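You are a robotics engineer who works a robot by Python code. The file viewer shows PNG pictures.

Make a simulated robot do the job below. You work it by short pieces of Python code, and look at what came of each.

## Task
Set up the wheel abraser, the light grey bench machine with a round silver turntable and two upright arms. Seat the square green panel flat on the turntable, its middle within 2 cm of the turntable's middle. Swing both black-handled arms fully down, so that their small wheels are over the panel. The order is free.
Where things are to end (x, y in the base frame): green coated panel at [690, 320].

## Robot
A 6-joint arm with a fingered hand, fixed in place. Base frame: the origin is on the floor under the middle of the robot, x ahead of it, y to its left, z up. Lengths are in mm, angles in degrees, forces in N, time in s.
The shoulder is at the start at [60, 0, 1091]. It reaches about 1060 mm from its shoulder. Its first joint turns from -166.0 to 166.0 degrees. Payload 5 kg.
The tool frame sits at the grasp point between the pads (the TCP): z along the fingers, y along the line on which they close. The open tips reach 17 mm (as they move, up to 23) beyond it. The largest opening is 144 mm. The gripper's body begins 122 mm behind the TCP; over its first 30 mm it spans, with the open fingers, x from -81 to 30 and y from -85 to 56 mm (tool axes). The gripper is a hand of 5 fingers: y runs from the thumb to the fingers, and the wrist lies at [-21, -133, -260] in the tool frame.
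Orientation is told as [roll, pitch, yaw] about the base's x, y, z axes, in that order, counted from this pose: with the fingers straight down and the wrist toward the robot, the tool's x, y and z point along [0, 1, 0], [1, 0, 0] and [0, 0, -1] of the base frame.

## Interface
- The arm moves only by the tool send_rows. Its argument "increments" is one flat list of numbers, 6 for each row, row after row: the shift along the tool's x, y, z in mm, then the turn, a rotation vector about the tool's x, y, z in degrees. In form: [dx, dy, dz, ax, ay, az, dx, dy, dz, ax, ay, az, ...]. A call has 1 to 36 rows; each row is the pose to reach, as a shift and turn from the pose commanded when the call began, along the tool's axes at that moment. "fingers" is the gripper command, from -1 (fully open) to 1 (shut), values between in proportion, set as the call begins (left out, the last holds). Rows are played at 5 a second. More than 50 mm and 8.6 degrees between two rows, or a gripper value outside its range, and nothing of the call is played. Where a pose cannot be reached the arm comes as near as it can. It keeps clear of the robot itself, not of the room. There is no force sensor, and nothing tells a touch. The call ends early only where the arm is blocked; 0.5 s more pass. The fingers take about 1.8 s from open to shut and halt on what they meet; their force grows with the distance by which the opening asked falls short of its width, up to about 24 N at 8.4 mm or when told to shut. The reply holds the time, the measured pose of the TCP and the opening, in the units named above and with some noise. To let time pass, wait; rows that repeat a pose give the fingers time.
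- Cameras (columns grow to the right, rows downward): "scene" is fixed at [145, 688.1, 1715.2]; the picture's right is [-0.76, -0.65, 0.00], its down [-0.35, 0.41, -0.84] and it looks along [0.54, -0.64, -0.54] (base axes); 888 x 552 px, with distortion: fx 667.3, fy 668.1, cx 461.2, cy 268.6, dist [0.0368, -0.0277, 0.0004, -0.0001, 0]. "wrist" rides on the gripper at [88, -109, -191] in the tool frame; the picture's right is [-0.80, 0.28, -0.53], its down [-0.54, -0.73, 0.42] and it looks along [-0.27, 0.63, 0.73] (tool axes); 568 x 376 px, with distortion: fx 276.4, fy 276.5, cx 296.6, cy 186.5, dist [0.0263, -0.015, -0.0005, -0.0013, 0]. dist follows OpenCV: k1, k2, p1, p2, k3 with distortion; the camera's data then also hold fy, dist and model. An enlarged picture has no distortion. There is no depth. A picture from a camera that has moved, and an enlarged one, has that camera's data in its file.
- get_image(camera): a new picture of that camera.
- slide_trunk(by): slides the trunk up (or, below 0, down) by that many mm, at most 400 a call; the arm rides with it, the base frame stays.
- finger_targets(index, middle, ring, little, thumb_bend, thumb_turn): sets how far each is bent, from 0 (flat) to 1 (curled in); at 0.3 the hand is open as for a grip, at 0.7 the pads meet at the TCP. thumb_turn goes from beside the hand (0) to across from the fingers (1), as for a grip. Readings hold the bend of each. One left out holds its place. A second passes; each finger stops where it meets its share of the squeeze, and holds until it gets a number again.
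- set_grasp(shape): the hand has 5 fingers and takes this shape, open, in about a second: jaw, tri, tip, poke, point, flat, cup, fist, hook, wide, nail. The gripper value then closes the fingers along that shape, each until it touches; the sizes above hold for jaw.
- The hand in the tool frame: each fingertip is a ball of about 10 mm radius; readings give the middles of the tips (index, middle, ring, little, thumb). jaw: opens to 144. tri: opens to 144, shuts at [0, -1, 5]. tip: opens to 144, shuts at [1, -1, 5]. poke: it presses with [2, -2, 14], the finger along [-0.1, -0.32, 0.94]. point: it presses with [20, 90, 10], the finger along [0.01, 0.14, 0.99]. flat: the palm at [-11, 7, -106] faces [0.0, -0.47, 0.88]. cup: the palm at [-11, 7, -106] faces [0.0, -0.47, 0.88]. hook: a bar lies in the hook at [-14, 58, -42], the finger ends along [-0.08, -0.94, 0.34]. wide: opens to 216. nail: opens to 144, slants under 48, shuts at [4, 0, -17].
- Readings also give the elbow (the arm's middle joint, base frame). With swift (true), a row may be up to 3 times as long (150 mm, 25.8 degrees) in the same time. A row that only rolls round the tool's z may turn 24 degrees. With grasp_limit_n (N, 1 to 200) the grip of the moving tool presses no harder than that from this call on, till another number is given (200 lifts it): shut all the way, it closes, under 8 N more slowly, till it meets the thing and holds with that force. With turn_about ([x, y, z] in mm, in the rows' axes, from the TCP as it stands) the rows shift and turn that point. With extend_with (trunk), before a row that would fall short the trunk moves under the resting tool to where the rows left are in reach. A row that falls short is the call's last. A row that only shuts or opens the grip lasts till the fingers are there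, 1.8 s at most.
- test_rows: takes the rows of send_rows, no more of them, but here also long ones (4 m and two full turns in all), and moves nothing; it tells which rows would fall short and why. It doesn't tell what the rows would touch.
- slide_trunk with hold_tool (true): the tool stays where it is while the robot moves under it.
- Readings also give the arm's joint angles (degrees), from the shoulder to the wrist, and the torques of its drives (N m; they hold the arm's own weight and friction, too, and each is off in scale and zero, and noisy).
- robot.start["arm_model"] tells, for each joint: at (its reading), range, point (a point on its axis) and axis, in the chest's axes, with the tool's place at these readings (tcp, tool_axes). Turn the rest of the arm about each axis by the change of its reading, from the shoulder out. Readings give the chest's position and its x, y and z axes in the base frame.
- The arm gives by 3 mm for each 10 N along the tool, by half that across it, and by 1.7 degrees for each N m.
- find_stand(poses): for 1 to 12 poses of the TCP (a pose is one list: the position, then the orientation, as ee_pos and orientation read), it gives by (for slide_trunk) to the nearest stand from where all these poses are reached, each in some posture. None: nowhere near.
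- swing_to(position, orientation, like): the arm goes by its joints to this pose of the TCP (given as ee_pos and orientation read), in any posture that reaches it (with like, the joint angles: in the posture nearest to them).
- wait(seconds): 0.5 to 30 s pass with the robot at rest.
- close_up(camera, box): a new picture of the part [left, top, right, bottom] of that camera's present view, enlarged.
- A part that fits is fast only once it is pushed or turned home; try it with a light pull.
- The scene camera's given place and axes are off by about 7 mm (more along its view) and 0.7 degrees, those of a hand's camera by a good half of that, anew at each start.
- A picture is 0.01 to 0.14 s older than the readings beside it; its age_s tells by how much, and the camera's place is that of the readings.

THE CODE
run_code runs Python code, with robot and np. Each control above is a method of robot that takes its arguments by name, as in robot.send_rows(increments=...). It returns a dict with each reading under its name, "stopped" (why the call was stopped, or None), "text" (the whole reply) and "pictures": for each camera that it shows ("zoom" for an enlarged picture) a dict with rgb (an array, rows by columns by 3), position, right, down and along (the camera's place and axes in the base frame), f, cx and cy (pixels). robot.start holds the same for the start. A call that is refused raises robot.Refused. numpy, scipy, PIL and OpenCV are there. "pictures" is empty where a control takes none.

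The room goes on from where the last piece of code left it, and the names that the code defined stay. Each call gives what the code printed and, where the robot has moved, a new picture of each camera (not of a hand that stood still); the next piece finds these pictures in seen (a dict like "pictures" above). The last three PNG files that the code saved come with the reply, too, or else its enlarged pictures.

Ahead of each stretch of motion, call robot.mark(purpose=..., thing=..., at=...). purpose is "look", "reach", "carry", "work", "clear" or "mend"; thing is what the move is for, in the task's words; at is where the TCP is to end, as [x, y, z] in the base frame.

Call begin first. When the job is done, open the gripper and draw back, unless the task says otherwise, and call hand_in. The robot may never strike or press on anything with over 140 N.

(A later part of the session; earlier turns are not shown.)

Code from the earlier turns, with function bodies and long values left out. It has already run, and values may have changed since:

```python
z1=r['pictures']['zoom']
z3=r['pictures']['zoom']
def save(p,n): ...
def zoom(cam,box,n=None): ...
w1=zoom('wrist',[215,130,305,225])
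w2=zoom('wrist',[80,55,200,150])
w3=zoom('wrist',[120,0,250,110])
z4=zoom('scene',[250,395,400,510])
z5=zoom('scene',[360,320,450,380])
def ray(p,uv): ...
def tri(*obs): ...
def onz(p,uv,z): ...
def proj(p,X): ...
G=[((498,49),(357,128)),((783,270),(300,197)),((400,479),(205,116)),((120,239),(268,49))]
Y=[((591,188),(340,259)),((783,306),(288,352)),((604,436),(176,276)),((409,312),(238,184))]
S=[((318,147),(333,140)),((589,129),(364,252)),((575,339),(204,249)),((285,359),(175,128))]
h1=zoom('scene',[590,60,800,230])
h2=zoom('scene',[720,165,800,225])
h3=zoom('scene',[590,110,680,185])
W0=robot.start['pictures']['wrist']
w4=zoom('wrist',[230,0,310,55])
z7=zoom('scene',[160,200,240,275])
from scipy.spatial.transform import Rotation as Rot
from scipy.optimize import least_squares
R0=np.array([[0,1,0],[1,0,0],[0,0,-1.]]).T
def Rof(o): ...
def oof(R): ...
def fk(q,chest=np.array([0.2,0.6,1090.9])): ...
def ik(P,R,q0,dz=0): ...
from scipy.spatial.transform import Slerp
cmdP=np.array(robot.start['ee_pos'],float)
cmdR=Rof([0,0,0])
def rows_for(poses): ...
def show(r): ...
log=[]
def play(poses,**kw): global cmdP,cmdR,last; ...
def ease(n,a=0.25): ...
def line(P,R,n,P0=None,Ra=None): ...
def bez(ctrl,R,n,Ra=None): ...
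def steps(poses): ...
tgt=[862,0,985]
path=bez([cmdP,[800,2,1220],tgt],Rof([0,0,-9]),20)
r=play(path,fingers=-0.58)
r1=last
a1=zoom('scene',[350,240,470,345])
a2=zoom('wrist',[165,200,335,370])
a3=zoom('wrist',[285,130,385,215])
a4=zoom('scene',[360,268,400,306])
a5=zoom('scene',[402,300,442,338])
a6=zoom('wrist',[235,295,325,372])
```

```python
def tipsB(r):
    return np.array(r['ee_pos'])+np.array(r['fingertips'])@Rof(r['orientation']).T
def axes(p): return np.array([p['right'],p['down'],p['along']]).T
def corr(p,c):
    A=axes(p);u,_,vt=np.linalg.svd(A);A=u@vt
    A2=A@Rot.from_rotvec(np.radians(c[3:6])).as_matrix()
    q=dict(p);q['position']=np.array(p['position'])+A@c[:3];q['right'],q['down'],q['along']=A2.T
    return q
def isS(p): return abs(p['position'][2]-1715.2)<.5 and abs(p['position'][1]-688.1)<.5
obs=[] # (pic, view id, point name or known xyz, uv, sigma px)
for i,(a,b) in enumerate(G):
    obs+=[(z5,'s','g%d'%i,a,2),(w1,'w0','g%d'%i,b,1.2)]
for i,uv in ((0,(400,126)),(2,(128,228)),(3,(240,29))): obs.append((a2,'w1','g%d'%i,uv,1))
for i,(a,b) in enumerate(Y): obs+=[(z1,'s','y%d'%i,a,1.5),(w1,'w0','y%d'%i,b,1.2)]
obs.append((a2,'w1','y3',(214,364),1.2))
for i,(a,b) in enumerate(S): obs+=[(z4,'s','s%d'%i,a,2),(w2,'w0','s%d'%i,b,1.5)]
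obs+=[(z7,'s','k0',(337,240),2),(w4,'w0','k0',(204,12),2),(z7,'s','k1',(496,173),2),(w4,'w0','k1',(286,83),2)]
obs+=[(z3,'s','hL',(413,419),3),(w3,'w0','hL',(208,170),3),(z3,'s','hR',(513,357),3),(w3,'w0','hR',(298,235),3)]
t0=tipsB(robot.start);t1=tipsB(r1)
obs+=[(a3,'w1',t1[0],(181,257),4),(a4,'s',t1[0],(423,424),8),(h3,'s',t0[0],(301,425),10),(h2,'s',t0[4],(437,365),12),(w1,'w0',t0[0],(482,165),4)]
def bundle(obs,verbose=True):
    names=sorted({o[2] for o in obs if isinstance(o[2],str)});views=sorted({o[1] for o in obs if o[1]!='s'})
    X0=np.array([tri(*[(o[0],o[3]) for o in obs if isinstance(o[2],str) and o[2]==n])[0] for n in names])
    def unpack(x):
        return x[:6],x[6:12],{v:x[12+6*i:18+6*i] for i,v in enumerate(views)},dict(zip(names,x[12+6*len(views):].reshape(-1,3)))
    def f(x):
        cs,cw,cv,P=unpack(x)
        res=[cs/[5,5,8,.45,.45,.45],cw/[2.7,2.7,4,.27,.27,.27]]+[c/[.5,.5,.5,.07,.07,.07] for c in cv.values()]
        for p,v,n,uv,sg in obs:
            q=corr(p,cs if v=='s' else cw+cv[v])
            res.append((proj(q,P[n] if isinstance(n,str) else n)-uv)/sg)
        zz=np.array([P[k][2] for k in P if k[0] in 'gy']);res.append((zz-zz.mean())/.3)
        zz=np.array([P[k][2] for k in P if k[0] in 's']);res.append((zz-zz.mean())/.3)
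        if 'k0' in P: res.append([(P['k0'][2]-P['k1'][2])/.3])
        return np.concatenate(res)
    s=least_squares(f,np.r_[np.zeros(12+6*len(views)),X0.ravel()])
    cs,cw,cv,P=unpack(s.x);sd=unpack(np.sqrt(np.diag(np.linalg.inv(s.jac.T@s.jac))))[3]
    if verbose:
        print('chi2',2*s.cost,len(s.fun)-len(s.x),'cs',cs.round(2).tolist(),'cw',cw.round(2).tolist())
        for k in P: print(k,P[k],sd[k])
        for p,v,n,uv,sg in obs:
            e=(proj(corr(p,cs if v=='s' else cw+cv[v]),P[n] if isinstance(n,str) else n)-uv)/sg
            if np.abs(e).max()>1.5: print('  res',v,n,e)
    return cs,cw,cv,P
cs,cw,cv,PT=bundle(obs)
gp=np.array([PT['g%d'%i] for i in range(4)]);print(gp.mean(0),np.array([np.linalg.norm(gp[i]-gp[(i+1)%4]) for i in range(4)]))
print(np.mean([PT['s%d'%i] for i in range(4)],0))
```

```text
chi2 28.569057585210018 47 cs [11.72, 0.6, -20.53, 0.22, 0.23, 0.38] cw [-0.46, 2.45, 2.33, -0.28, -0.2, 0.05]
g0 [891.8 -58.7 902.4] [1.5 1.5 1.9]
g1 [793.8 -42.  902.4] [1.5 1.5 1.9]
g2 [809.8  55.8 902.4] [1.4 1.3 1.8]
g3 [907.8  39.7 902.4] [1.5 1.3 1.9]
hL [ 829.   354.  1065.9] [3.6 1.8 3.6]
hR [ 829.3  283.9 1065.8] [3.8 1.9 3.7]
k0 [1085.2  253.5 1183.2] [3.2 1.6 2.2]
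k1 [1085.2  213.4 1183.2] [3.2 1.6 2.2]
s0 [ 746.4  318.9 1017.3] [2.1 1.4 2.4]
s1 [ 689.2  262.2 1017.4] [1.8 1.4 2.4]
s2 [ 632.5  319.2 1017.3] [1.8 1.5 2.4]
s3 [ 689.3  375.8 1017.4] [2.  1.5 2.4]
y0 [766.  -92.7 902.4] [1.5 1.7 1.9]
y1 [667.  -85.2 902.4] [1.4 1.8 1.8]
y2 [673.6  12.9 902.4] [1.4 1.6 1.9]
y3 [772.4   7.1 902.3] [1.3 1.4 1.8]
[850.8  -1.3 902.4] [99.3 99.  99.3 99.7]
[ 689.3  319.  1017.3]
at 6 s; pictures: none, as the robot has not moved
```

```python
def C(p,v=None): return corr(p,cs if isS(p) else cw+(cv[v] if v in cv else 0))
def toT(X,r): return Rof(r['orientation']).T@(np.array(X)-np.array(r['ee_pos']))
def onplaneT(p,uv,r,k,val):
    o,d=ray(p,uv);R=Rof(r['orientation']);o=toT(o,r);d=R.T@d
    return o+d*(val-o[k])/d[k]
for n,a,b in (('iDIP',(a4,(322,312)),(a3,(201,176))),('iPIP',(a4,(285,113)),(a3,(282,85))),('tIP',(a5,(365,275)),(a6,(218,165))),('tMCP',(a1,(445,293)),(a6,(428,40))),('mPIP',(a4,(517,167)),(a3,(325,241))),('tnail',(a5,(466,524)),(a6,(124,240)))):
    X,e=tri((C(a[0]),a[1]),(C(b[0],'w1'),b[1]));print(n,toT(X,r1),e,' plane:',onplaneT(C(a[0]),a[1],r1,0,13),onplaneT(C(b[0],'w1'),b[1],r1,0,13))
print(r1['fingertips'])
s0=robot.start
print('start index DIP',onplaneT(C(h3),(329,331),s0,0,21),'PIP',onplaneT(C(h3),(420,147),s0,0,21),'tip',onplaneT(C(h3),(301,425),s0,0,8))
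print('start index nail tip',onplaneT(C(h3),(238,446),s0,0,8),onplaneT(C(h3),(238,446),s0,0,12),'base',onplaneT(C(h3),(252,376),s0,0,8))
print('start thumb IP',onplaneT(C(h2),(394,153),s0,0,13),'MCP',onplaneT(C(h1),(618,247),s0,0,13),'tip',onplaneT(C(h2),(437,365),s0,0,0.4))
print('thumb nail tip',onplaneT(C(h2),(524,457),s0,0,0.4),onplaneT(C(h2),(524,457),s0,0,3.4),'base',onplaneT(C(h2),(556,341),s0,0,0.4),'ball bottom',onplaneT(C(h2),(440,463),s0,0,4))
print('now thumb nail',onplaneT(C(a5),(466,524),r1,0,3),onplaneT(C(a5),(487,515),r1,0,0.5),onplaneT(C(a5),(508,445),r1,0,0.5))
```

```text
iDIP [ 10.6  70.7 -15.2] [0.6, 0.6]  plane: [ 13.   67.5 -18.2] [ 13.   63.9 -21.1]
iPIP [ 16.7  65.7 -51.6] [0.5, 0.5]  plane: [ 13.   72.  -47.4] [ 13.   74.3 -44.1]
tIP [ 13.3 -73.6 -28.4] [0.5, 0.5]  plane: [ 13.  -72.3 -27.2] [ 13.  -73.8 -28.7]
tMCP [ 19.6 -67.1 -77.5] [0.5, 0.5]  plane: [ 13.  -57.2 -68.9] [ 13.  -63.4 -67.4]
mPIP [ -4.9  45.4 -44.3] [0.2, 0.2]  plane: [ 13.   18.3 -65.7] [ 13.   14.9 -72.9]
tnail [  4.1 -78.5  12.5] [0.1, 0.1]  plane: [ 13.  -90.6   0.5] [ 13.  -81.8  -9.3]
[[-0.4, 67.0, 5.5], [-12.9, -5.6, -67.0], [-35.0, -10.3, -78.8], [-52.1, -12.2, -87.4], [0.5, -67.8, 4.3]]
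start index DIP [ 21.   72.8 -17.4] PIP [ 21.   62.  -50.1] tip [ 8.  81.8  5.5]
start index nail tip [ 8.  92.3 12.2] [12.  90.3 10.2] base [ 8.  91.4 -0.3]
start thumb IP [ 13.  -74.8 -25.8] MCP [ 13.  -59.  -70.5] tip [  0.4 -82.    3.3]
thumb nail tip [  0.4 -93.7  11.2] [  3.4 -94.4   9.7] base [  0.4 -93.7  -3.6] ball bottom [  4.  -85.9  13.2]
now thumb nail [  3.  -77.3  13.8] [  0.5 -78.4  13. ] [  0.5 -83.3  -0.9]
at 6 s; pictures: none, as the robot has not moved
```

```python
tgt=[850.3,-0.7,932]
robot.mark(purpose='reach',thing='green coated panel',at=[850.3,-0.7,915])
path=line(tgt,Rof([0,0,-9.3]),6)
r=play(path,fingers=0.0);r2=r
```

```text
stopped None
clock 7.8
ee_pos [850.9, -2.0, 934.5]
orientation [0.0, 0.2, -9.3]
finger_gap 71.9
bend [0.5, 0.93, 0.95, 0.96, 0.51, 1.0]
fingertips [[0.0, 45.7, 6.1], [-12.9, -5.6, -67.0], [-35.0, -10.3, -78.8], [-52.1, -12.2, -87.4], [0.0, -47.4, 4.0]]
joint angles [0.1, 41.8, 0.0, 72.4, -20.1, 34.4, 8.4]
joint torques [-0.32, -33.13, 0.86, -17.48, -0.51, -2.03, -0.04]
chest position [2.0, 0.6, 1090.8]
at 8 s; pictures: scene, wrist
```

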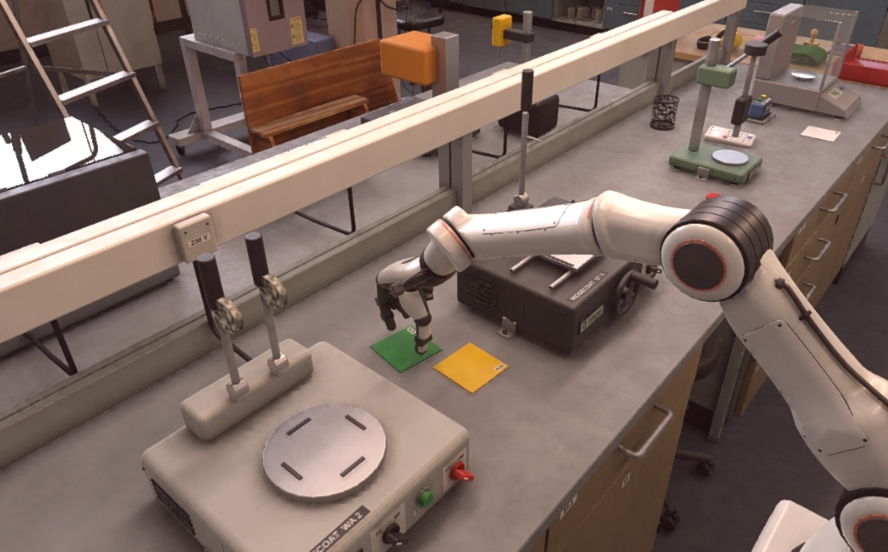

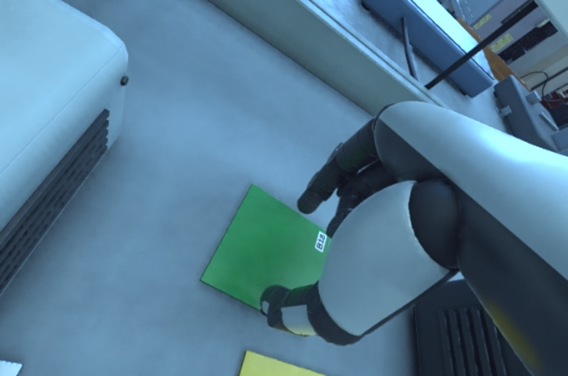

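```python
b1=zoom('scene',[360,295,450,378])
b2=zoom('wrist',[190,172,345,335])
b3=zoom('wrist',[245,272,335,345])
```

```text
at 8 s; pictures: 040_zoom.png, 041_zoom.png, 042_zoom.png
```

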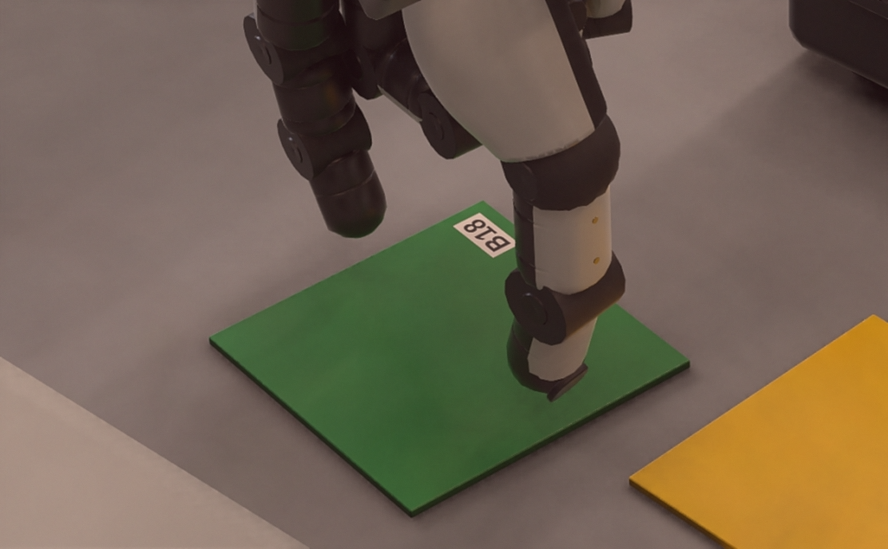

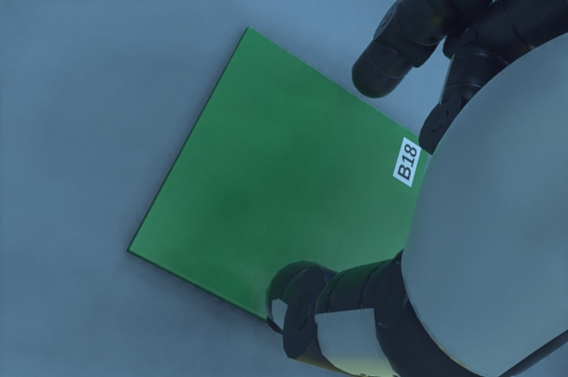

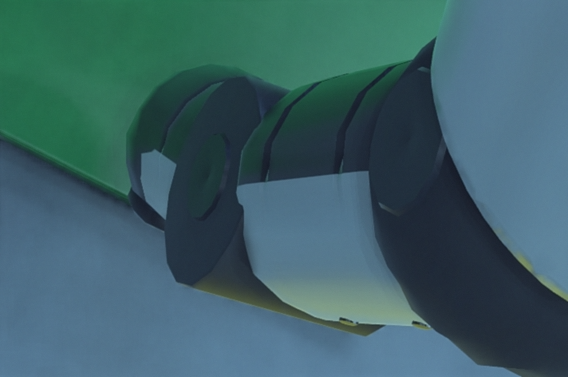

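```python
b4=zoom('scene',[370,298,410,336])
b5=zoom('scene',[402,322,442,360])
b6=zoom('wrist',[285,155,365,225])
```

```text
at 8 s; pictures: 043_zoom.png, 044_zoom.png, 045_zoom.png
```

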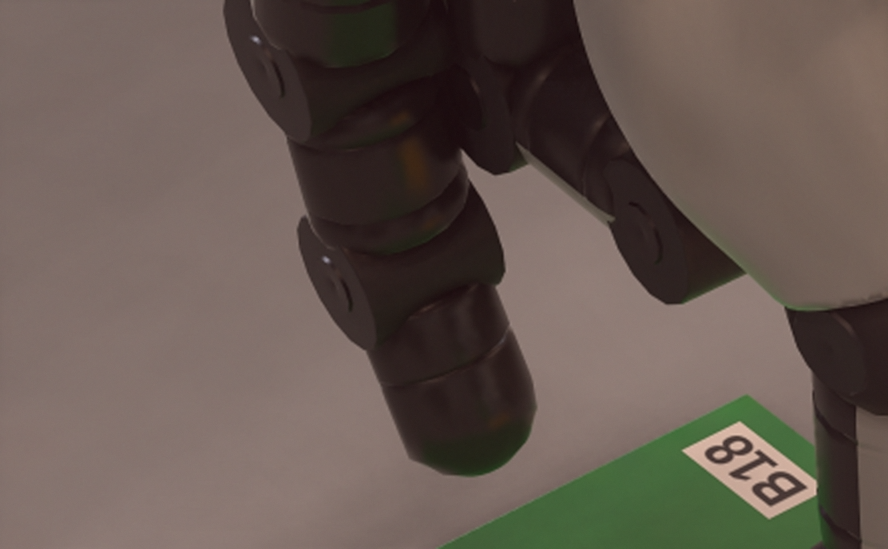

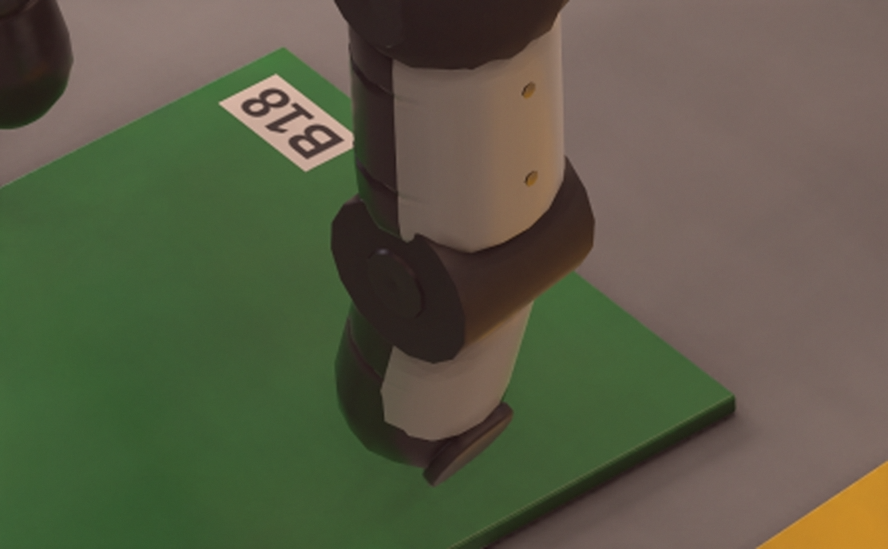

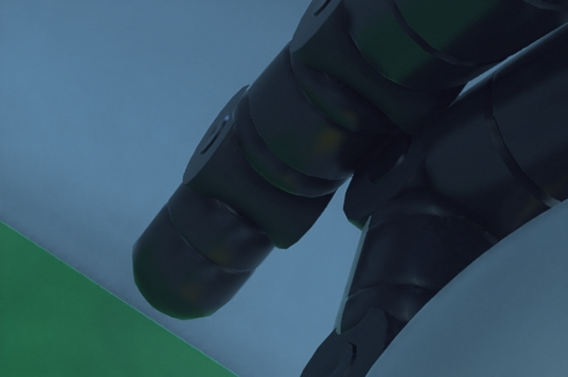

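```python
t2=tipsB(r2)
obs+=[(b2,'w2','g3',(249,27),1),(b2,'w2','g2',(129,249),1),(b6,'w2',t2[0],(181,270),4),(b4,'s',t2[0],(469,406),8)]
obs+=[(b1,'s','g0',(483,201),2),(b1,'s','g1',(689,362),2),(b1,'s','g2',(412,510),2),(b1,'s','g3',(210,339),2)]
cs,cw,cv,PT=bundle(obs)
gp=np.array([PT['g%d'%i] for i in range(4)]);print(gp.mean(0),np.array([np.linalg.norm(gp[i]-gp[(i+1)%4]) for i in range(4)]))
print('in tool',np.array([toT(g,r2) for g in gp]))
for n,a,b in (('iDIP',(b4,(333,283)),(b6,(212,137))),('tIP',(b5,(394,284)),(b3,(210,175))),('tnail',(b5,(430,483)),(b3,(130,197)))):
    X,e=tri((C(a[0]),a[1]),(C(b[0],'w2'),b[1]));print(n,toT(X,r2),e)
print('thumb nail',onplaneT(C(b5),(431,483),r2,0,3.5),onplaneT(C(b5),(450,472),r2,0,0),onplaneT(C(b5),(490,420),r2,0,0))
```

```text
chi2 35.687931566446466 63 cs [12.11, 0.93, -19.85, 0.26, 0.19, 0.38] cw [-0.57, 1.61, 2.85, -0.27, -0.16, 0.01]
g0 [892.5 -59.  902.4] [1.4 1.3 1.7]
g1 [794.4 -42.2 902.4] [1.3 1.3 1.7]
g2 [810.5  55.5 902.4] [1.2 1.1 1.6]
g3 [908.6  39.2 902.4] [1.3 1.1 1.7]
hL [ 829.4  353.7 1065.9] [3.6 1.7 3.5]
hR [ 829.7  283.7 1065.8] [3.7 1.8 3.6]
k0 [1085.5  253.4 1183.3] [3.1 1.5 2.1]
k1 [1085.6  213.3 1183.3] [3.1 1.5 2.1]
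s0 [ 746.9  318.6 1017.3] [2.  1.2 2.2]
s1 [ 689.7  261.8 1017.3] [1.8 1.3 2.2]
s2 [ 632.9  318.9 1017.3] [1.7 1.4 2.2]
s3 [ 689.8  375.5 1017.3] [2.  1.3 2.3]
y0 [766.7 -93.  902.4] [1.4 1.5 1.7]
y1 [667.7 -85.5 902.4] [1.3 1.6 1.6]
y2 [674.3  12.6 902.5] [1.2 1.4 1.7]
y3 [773.1   6.8 902.4] [1.2 1.2 1.6]
  res w0 [ 452.3   21.4 1398.4] [-0.4  1.8]
[851.5  -1.6 902.4] [99.5 99.  99.4 99.6]
in tool [[-49.5  50.4  31.9]
 [-48.8 -49.1  32.2]
 [ 50.2 -49.   32.3]
 [ 50.   50.4  31.9]]
iDIP [ 11.8  56.5 -14.1] [0.4, 0.4]
tIP [ 11.1 -57.6 -24. ] [0.3, 0.3]
tnail [  4.1 -53.7  14.6] [0.4, 0.4]
thumb nail [  3.5 -52.4  16. ] [  0.  -51.9  16.4] [  0.  -61.    2.1]
at 8 s; pictures: none, as the robot has not moved
```

```python
Rg=Rof([0,0,-9.3])@Rot.from_rotvec([0,0,0]).as_matrix()
Rg=Rot.from_euler('z',-9.3,degrees=True).as_matrix()@Rot.from_euler('y',-1.4,degrees=True).as_matrix()@R0
print(oof(Rg))
tgt=cmdP+np.array([1.0,0.3,-18.5])
P0=cmdP.copy()
sl=Slerp([0,1],Rot.from_matrix([cmdR,Rg]))
path=[(P0+(tgt-P0)*s,sl(min(1,s*1.5)).as_matrix()) for s in (0.15,0.4,0.62,0.8,0.92,1.0)]
robot.mark(purpose='reach',thing='green coated panel',at=[float(x) for x in tgt])
r=play(path,fingers=-0.14);r3=r
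print(cmdP,tipsB(r))
c1=zoom('scene',[360,300,450,378])
c2=zoom('wrist',[190,172,345,335])
```

```text
[ 0.  -1.4 -9.3]
stopped None
clock 9.4
ee_pos [853.0, 0.4, 918.5]
orientation [0.1, -1.2, -9.3]
finger_gap 81.7
bend [0.47, 0.93, 0.95, 0.96, 0.47, 1.0]
fingertips [[-0.3, 51.8, 6.4], [-12.9, -5.6, -67.0], [-35.0, -10.3, -78.8], [-52.1, -12.2, -87.4], [-0.7, -52.5, 4.2]]
joint angles [-0.1, 42.3, 0.0, 74.4, -20.8, 30.1, 11.7]
joint torques [-0.85, -29.09, 0.88, -14.62, -0.3, -1.66, -0.09]
chest position [1.7, 0.6, 1090.8]
[851.3  -0.4 913.5] [[ 904.2   -8.3  913.2]
 [ 844.   -11.3  985.3]
 [ 835.5  -32.3  997. ]
 [ 830.7  -48.9 1005.5]
 [ 801.2    8.2  913.2]]
at 9 s; pictures: scene, wrist, 047_zoom.png, 048_zoom.png
```

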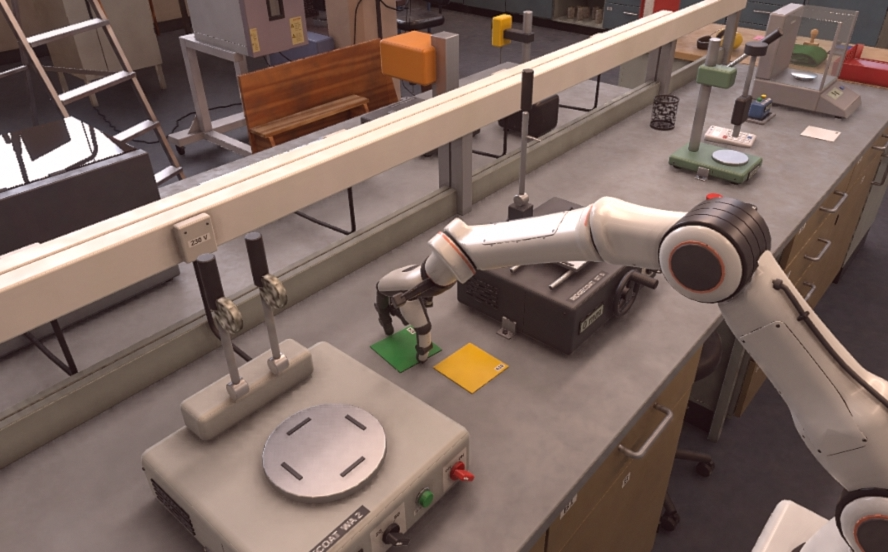

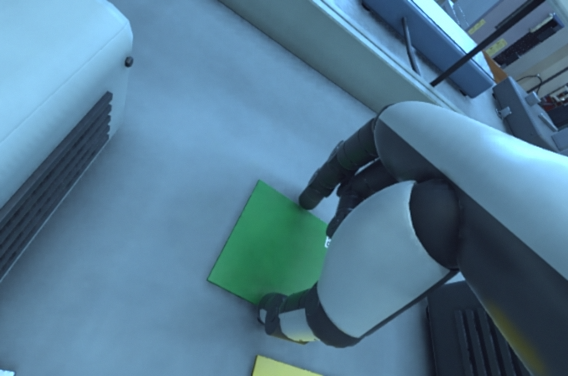

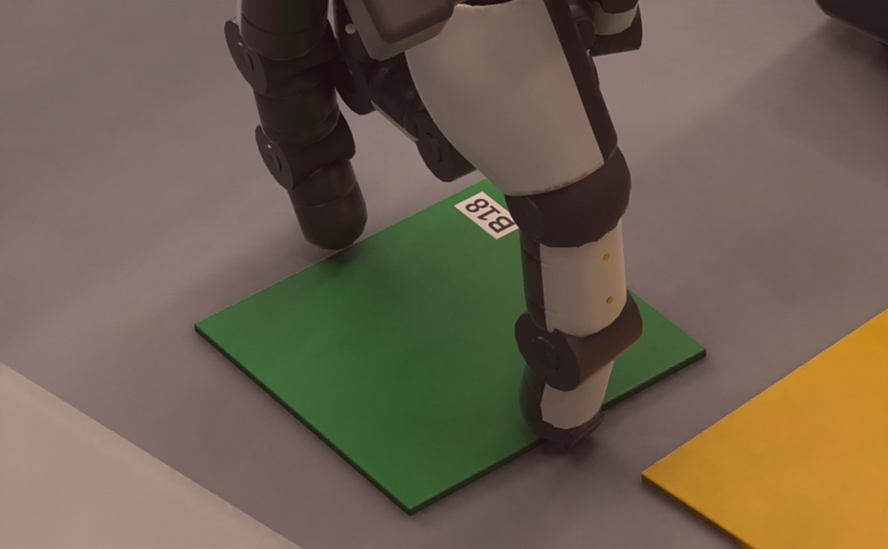

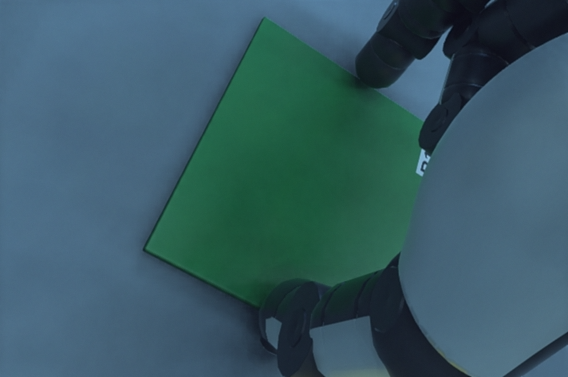

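```python
c3=zoom('scene',[408,345,438,370])
c4=zoom('scene',[372,318,402,343])
c5=zoom('wrist',[285,175,345,225])
```

```text
at 9 s; pictures: 050_zoom.png, 051_zoom.png, 052_zoom.png
```

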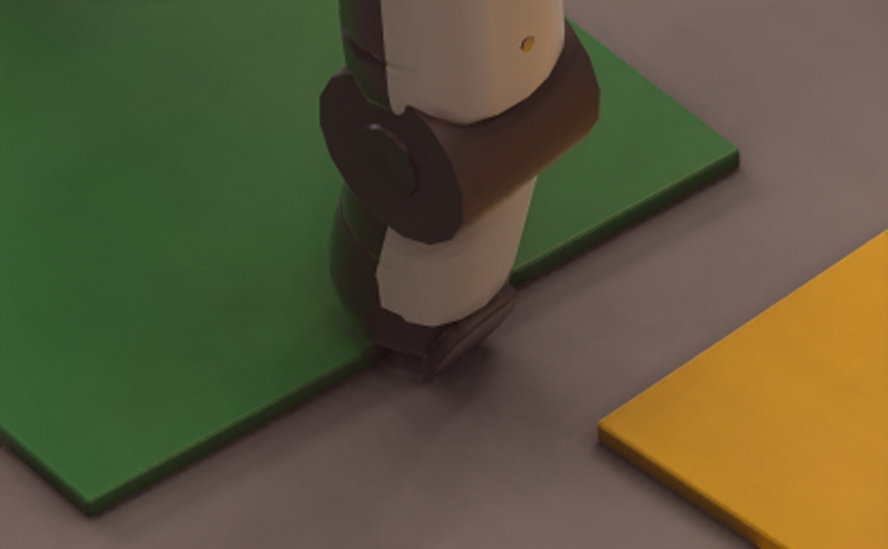

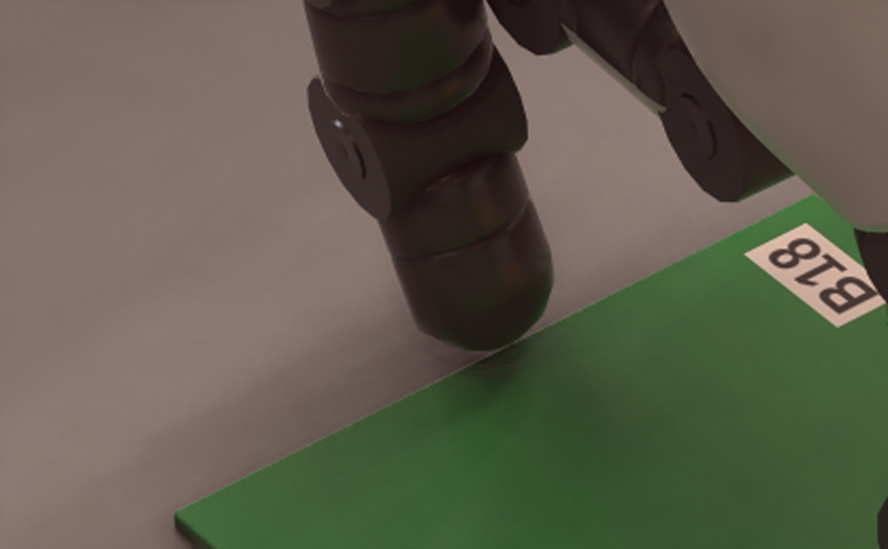

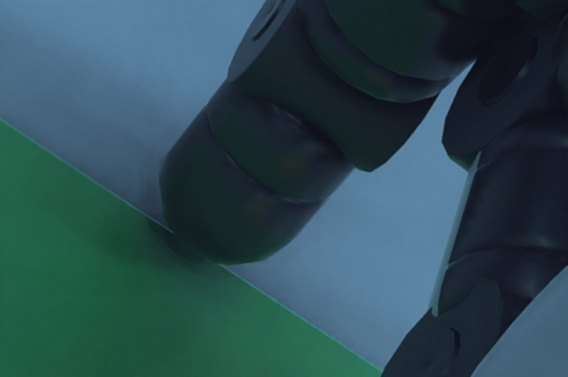

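```python
print('thumb nail',onplaneT(C(c3),(428,373),r3,0,3.0), r3['ee_pos']+Rof(r3['orientation'])@onplaneT(C(c3),(428,373),r3,0,3.0))
robot.mark(purpose='reach',thing='green coated panel',at=[float(x) for x in cmdP-[0,0,0.7]])
r=play([(cmdP-[0,0,0.7],cmdR)]*4,fingers=1.0,grasp_limit_n=12);r4=r
print(cmdP,tipsB(r))
d1=zoom('scene',[360,300,450,378])
d2=zoom('wrist',[190,172,345,335])
d3=zoom('scene',[408,345,438,370])
```

```text
thumb nail [  3.  -59.1  14.7] [795.5  12.9 902.6]
stopped None
clock 11.8
ee_pos [852.4, 1.5, 916.7]
orientation [0.1, -1.2, -9.3]
finger_gap 70.5
bend [0.6, 1.0, 1.0, 1.0, 0.54, 1.0]
fingertips [[0.6, 29.2, 1.4], [-11.5, -4.8, -81.9], [-36.2, -8.0, -92.4], [-52.5, -7.4, -99.0], [0.0, -34.7, 3.3]]
joint angles [-0.1, 42.3, 0.0, 74.6, -20.9, 29.9, 12.0]
joint torques [-0.04, -28.91, 1.18, -15.34, -0.48, -2.21, -0.12]
chest position [2.1, 0.8, 1091.1]
[851.3  -0.4 912.8] [[ 881.3   -2.6  915.9]
 [ 844.1   -8.9  998.5]
 [ 836.7  -32.8 1008.8]
 [ 834.5  -49.  1015.4]
 [ 818.2    7.1  912.7]]
at 12 s; pictures: scene, wrist, 054_zoom.png, 055_zoom.png, 056_zoom.png
```

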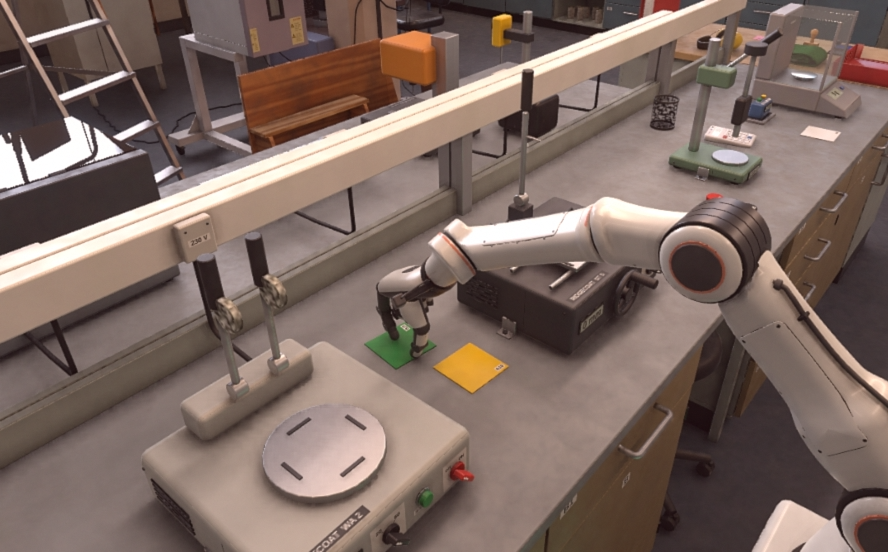

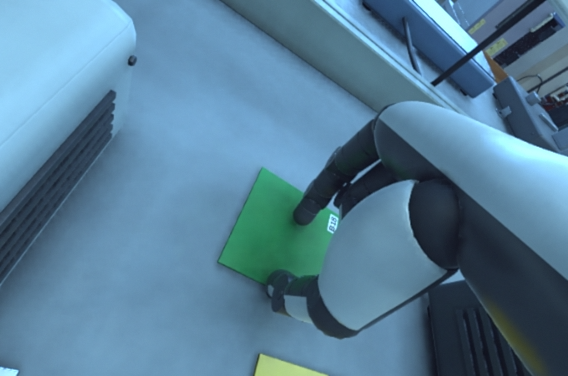

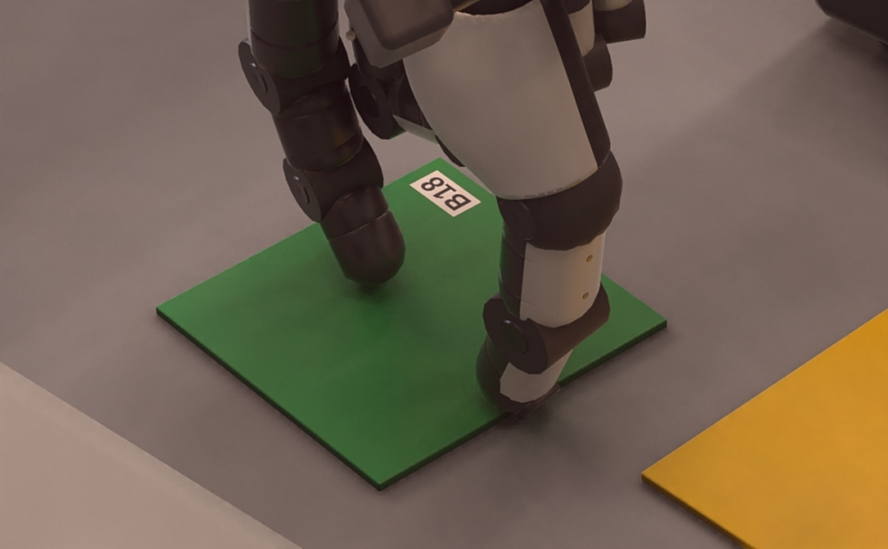

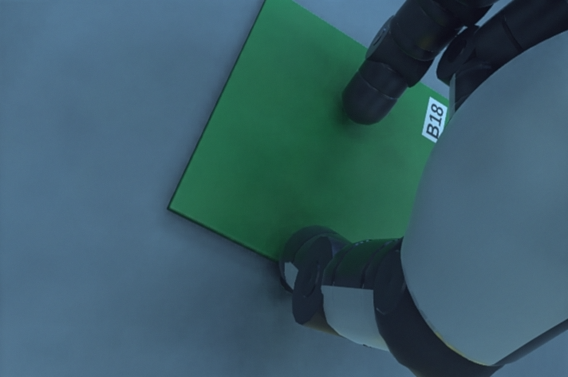

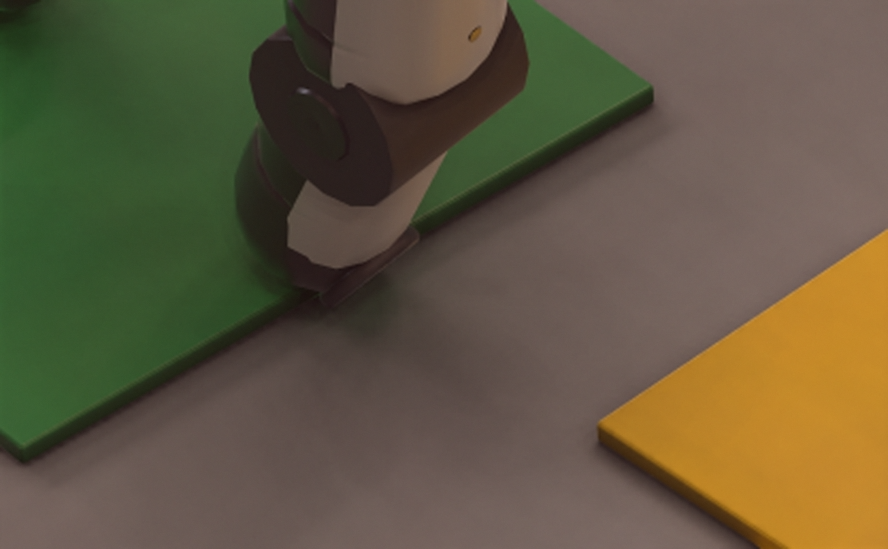

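```python
d4=zoom('scene',[378,320,408,345])
d5=zoom('wrist',[278,192,338,242])
d6=zoom('wrist',[245,258,315,320])
print(last['text'])
```

```text
clock: 11.8
ee_pos: [852.4, 1.5, 916.7]
orientation: [0.1, -1.2, -9.3]
finger_gap: 70.5
shape: nail
bend: [0.6, 1.0, 1.0, 1.0, 0.54, 1.0]
fingertips: [[0.6, 29.2, 1.4], [-11.5, -4.8, -81.9], [-36.2, -8.0, -92.4], [-52.5, -7.4, -99.0], [0.0, -34.7, 3.3]]
joint angles: [-0.1, 42.3, 0.0, 74.6, -20.9, 29.9, 12.0]
joint torques: [-0.04, -28.91, 1.18, -15.34, -0.48, -2.21, -0.12]
elbow: [326.9, -1.5, 1326.3]
joints allow a turn about the tool's z of: [70.0, 0.0]
trunk travel left (down, up): [-500.0, 90.0]
chest position: [2.1, 0.8, 1091.1]
chest axes: [[1.0, 0.0, -0.0011], [0.0, 1.0, -0.0004], [0.0011, 0.0004, 1.0]]
at 12 s; pictures: 058_zoom.png, 059_zoom.png, 060_zoom.png
```

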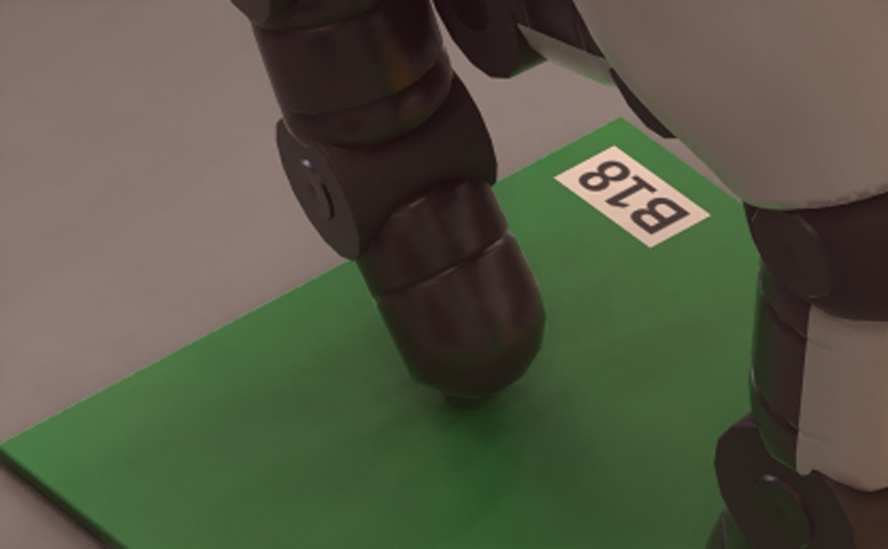

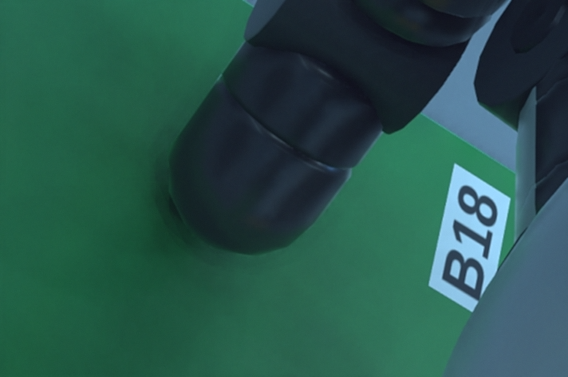

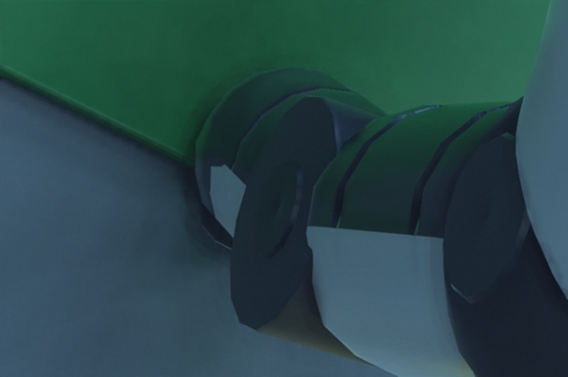

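```python
def sq(q):
    q=np.array(q);yaw=np.degrees(np.arctan2(*(q[0]-q[1]+q[3]-q[2])[[1,0]]));yaw2=np.degrees(np.arctan2(*(q[3]-q[0]+q[2]-q[1])[[1,0]]))-90
    return q.mean(0),round(yaw,1),round(yaw2,1),np.array([np.linalg.norm(q[i]-q[(i+1)%4]) for i in range(4)])
q=[onz(C(d1),uv,902.4) for uv in ((438,158),(666,321),(379,484),(157,309))];print(sq(q),np.array(q))
print(onz(C(d2),(168,207),902.4))
q0_=[onz(C(c1),uv,902.4) for uv in ((486,179),(705,349),(410,509),(195,325))];print(sq(q0_))
print('c2',onz(C(c2),(144,249),902.4),onz(C(c2),(265,17),902.4))
X,e=tri((C(d4),(315,188)),(C(d2),(379,38)));print('iDIP',toT(X,r4),e)
X,e=tri((C(d3),(322,123)),(C(d6),(280,208)));print('tIP',toT(X,r4),e)
X,e=tri((C(d3),(322,304)),(C(d6),(203,222)));print('tnail',toT(X,r4),X,e)
# silhouette distance of ball centres
def sil(p,uvs,Xc):
    out=[]
    for uv in uvs:
        o,d=ray(C(p),uv);out.append(np.linalg.norm(np.cross(Xc-o,d)))
    return np.array(out)
t4=tipsB(r4);t3=tipsB(r3)
print('index',sil(d4,[(545,325),(525,375),(480,397),(420,382),(388,325)],t4[0]),sil(d5,[(169,170),(190,230),(250,253),(300,238)],t4[0]))
print('thumb',sil(d3,[(235,190),(245,235),(275,272)],t4[4]),sil(d6,[(195,160),(215,105),(290,68)],t4[4]))
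print('index r3',sil(c4,[(552,275),(535,322),(485,350),(425,333)],t3[0]),sil(c5,[(160,180),(172,230),(235,264),(290,245)],t3[0]))
```

```text
(array([866.4,  -1.8, 902.4]), np.float64(-7.3), np.float64(-7.2), array([100.2,  99. ,  98.8,  99.3])) [[909.9 -57.4 902.4]
 [810.5 -44.5 902.4]
 [823.7  53.6 902.4]
 [921.7  41.2 902.4]]
[822.   53.2 902.4]
(array([851.5,  -1.7, 902.4]), np.float64(-9.5), np.float64(-9.3), array([99.4, 99.1, 99.3, 99.7]))
c2 [809.8  56.7 902.4] [908.8  39.7 902.4]
iDIP [  8.2  48.9 -11.7] [1.2, 1.2]
tIP [ 10.4 -51.  -26.5] [0.7, 0.7]
tnail [  4.6 -44.    9.1] [809.9  13.1 906.7] [2.0, 2.0]
index [ 9.3  9.2  8.9  9.3 10.2] [ 7.9  9.4 10.5 11.5]
thumb [10.5  9.7  9.6] [9.3 8.5 9.7]
index r3 [10.7 10.1  9.1  8.5] [ 8.6  9.3 10.4 11.2]
at 12 s; pictures: none, as the robot has not moved
```

```python
def Ryp(yaw,pitch,roll=0): return Rof([roll,pitch,yaw])
Rg=Ryp(-7.3,-0.2)
tgt=np.array([866.6,-2.2,921.0])
robot.mark(purpose='mend',thing='green coated panel',at=[float(x) for x in tgt])
P0=cmdP.copy();sl=Slerp([0,1],Rot.from_matrix([cmdR,Rg]))
path=[(P0+[0,0,8],cmdR)]+[(P0+(tgt-P0)*s+[0,0,(1-s)*8+h],sl(s).as_matrix()) for s,h in ((0.2,2.5),(0.55,2.5),(0.85,1),(1,0))]
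r=play(path,fingers=-0.09);r5=r
print(cmdP,tipsB(r))
e1=zoom('scene',[355,297,445,375])
e2=zoom('wrist',[190,165,345,335])
```

```text
stopped None
clock 13.2
ee_pos [867.7, -1.8, 920.4]
orientation [-0.1, -0.3, -7.5]
finger_gap 77.6
bend [0.48, 0.93, 0.95, 0.96, 0.48, 1.0]
fingertips [[0.3, 49.1, 5.9], [-12.5, -5.5, -66.7], [-35.1, -10.0, -79.1], [-51.8, -11.3, -88.6], [-0.2, -50.0, 4.5]]
joint angles [0.5, 45.1, 0.0, 68.7, -17.6, 34.0, 4.6]
joint torques [-0.44, -34.24, 0.77, -17.03, -0.35, -2.17, -0.01]
chest position [2.2, 0.4, 1091.9]
[866.6  -2.2 921. ] [[ 916.4   -7.9  914.8]
 [ 860.3  -13.3  987.1]
 [ 852.8  -35.1  999.5]
 [ 849.3  -51.5 1009. ]
 [ 818.1    4.5  915.6]]
at 13 s; pictures: scene, wrist, 062_zoom.png, 063_zoom.png
```

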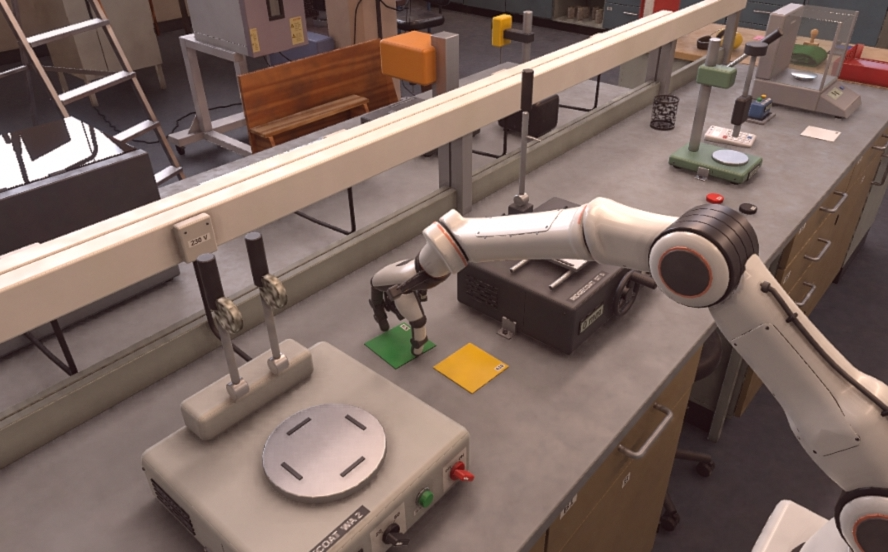

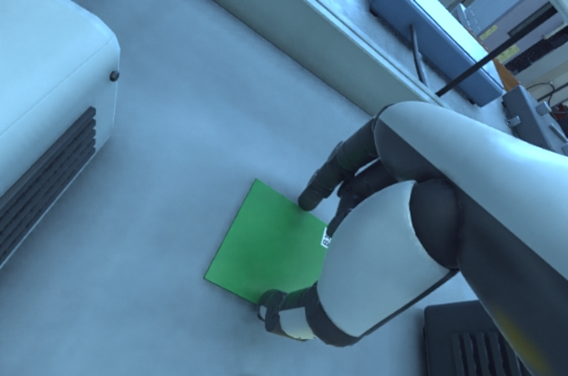

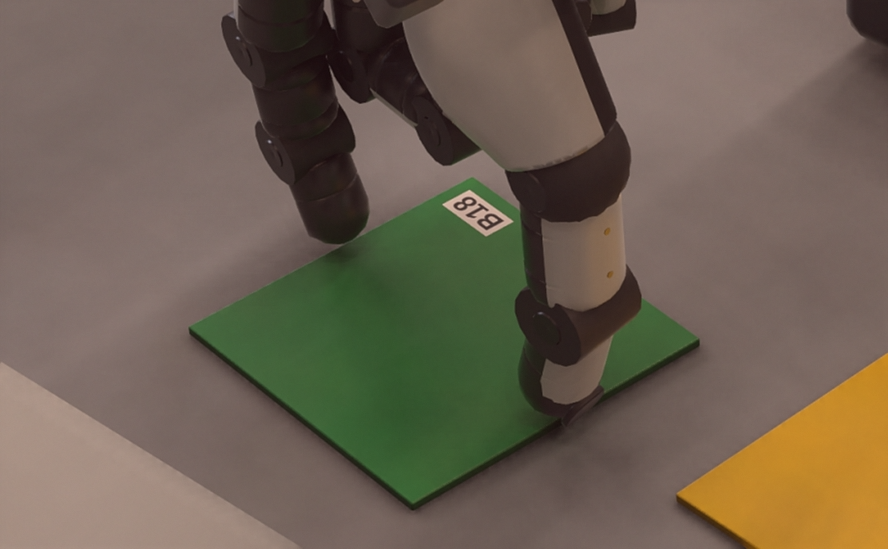

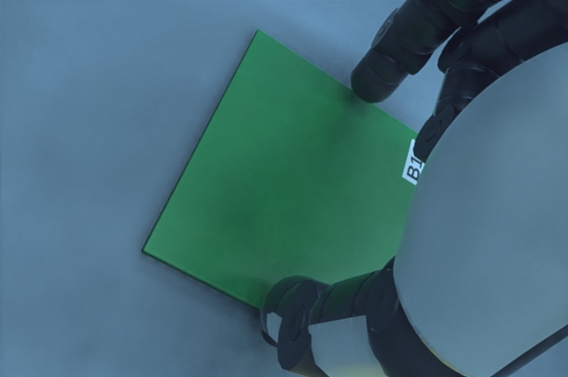

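```python
q=[onz(C(e1),uv,902.4) for uv in ((472,177),(699,340),(413,504),(189,328))];print(sq(q));print(np.array([toT(x,r5) for x in q]))
print(np.array([toT(onz(C(e2),uv,902.4),r5) for uv in ((142,249),(258,29))]))
print('thumb nail',onplaneT(C(e1),(564,428),r5,0,3.5))
```

```text
(array([867.3,  -2. , 902.4]), np.float64(-7.3), np.float64(-7.2), array([100.1,  99.1,  99.6,  99.8]))
[[-50.   49.9  18.3]
 [-49.9 -50.2  17.8]
 [ 49.2 -50.5  17.6]
 [ 49.8  49.   18.2]]
[[ 49.9 -52.8  17.6]
 [ 50.1  46.4  18.2]]
thumb nail [  3.5 -57.4  13.8]
at 13 s; pictures: none, as the robot has not moved
```

```python
e3=zoom('scene',[404,340,434,365])
e4=zoom('wrist',[240,280,300,335])
e5=zoom('wrist',[285,175,345,225])
print(e2['position'],e4['position'],e5['position'],r5['ee_pos']+Rof(r5['orientation'])@np.array([88,-109,-191]))
for p,r in ((W0,s0),(a2,r1),(b2,r2),(c2,r3),(d2,r4),(e2,r5)): print(toT(p['position'],r),(Rof(r['orientation']).T@p['along']).round(4).tolist())
```

```text
[ 769.    98.5 1111.6] [ 769.    98.5 1111.6] [ 769.    98.5 1111.6] [ 770.2  100.1 1110.7]
[  88.4 -107.7 -191.9] [-0.2681, 0.6274, 0.731]
[  88.  -108.9 -192.7] [-0.2677, 0.6279, 0.7308]
[  87.4 -108.  -191.1] [-0.2685, 0.6265, 0.7316]
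[  87.5 -108.1 -191.7] [-0.2689, 0.6264, 0.7316]
[  85.5 -108.6 -191.8] [-0.2697, 0.626, 0.7317]
[  86.2 -109.9 -191.9] [-0.2676, 0.6267, 0.7319]
at 13 s; pictures: 065_zoom.png, 066_zoom.png, 067_zoom.png
```

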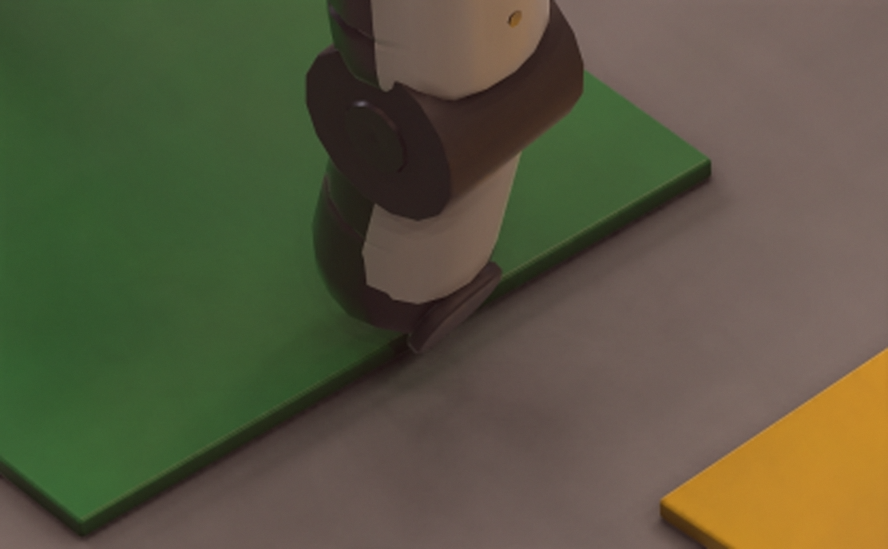

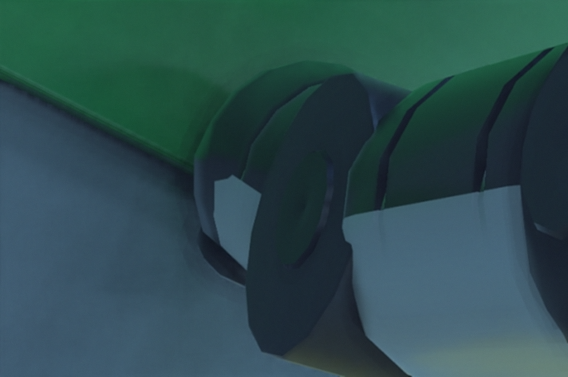

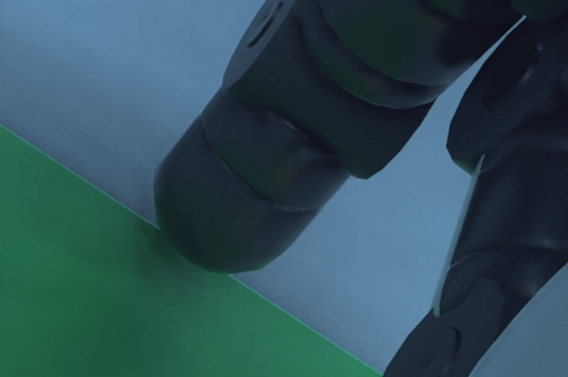

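```python
tgt=cmdP+[0,0,-10.3]
robot.mark(purpose='reach',thing='green coated panel',at=[float(x) for x in tgt])
r=play([(cmdP+(tgt-cmdP)*s,cmdR) for s in (0.35,0.65,0.87,1)]);r6=r
print(cmdP,tipsB(r))
f1=zoom('scene',[404,340,434,365])
f2=zoom('scene',[368,316,398,341])
f3=zoom('wrist',[285,175,345,225])
```

```text
stopped None
clock 14.1
ee_pos [869.2, -3.2, 916.5]
orientation [-0.1, -0.4, -7.5]
finger_gap 77.6
bend [0.48, 0.93, 0.95, 0.96, 0.48, 1.0]
fingertips [[0.3, 49.1, 5.9], [-12.5, -5.5, -66.7], [-35.1, -10.0, -79.1], [-51.8, -11.3, -88.6], [-0.2, -50.0, 4.5]]
joint angles [0.5, 45.6, 0.0, 68.7, -17.5, 33.4, 4.9]
joint torques [-0.82, -27.98, 1.05, -14.12, -0.36, -1.49, -0.16]
chest position [0.8, -0.2, 1090.7]
[866.6  -2.2 910.7] [[ 918.    -9.3  910.9]
 [ 861.7  -14.7  983.2]
 [ 854.2  -36.5  995.6]
 [ 850.6  -52.8 1005.1]
 [ 819.6    3.1  911.7]]
at 14 s; pictures: scene, wrist, 069_zoom.png, 070_zoom.png, 071_zoom.png
```

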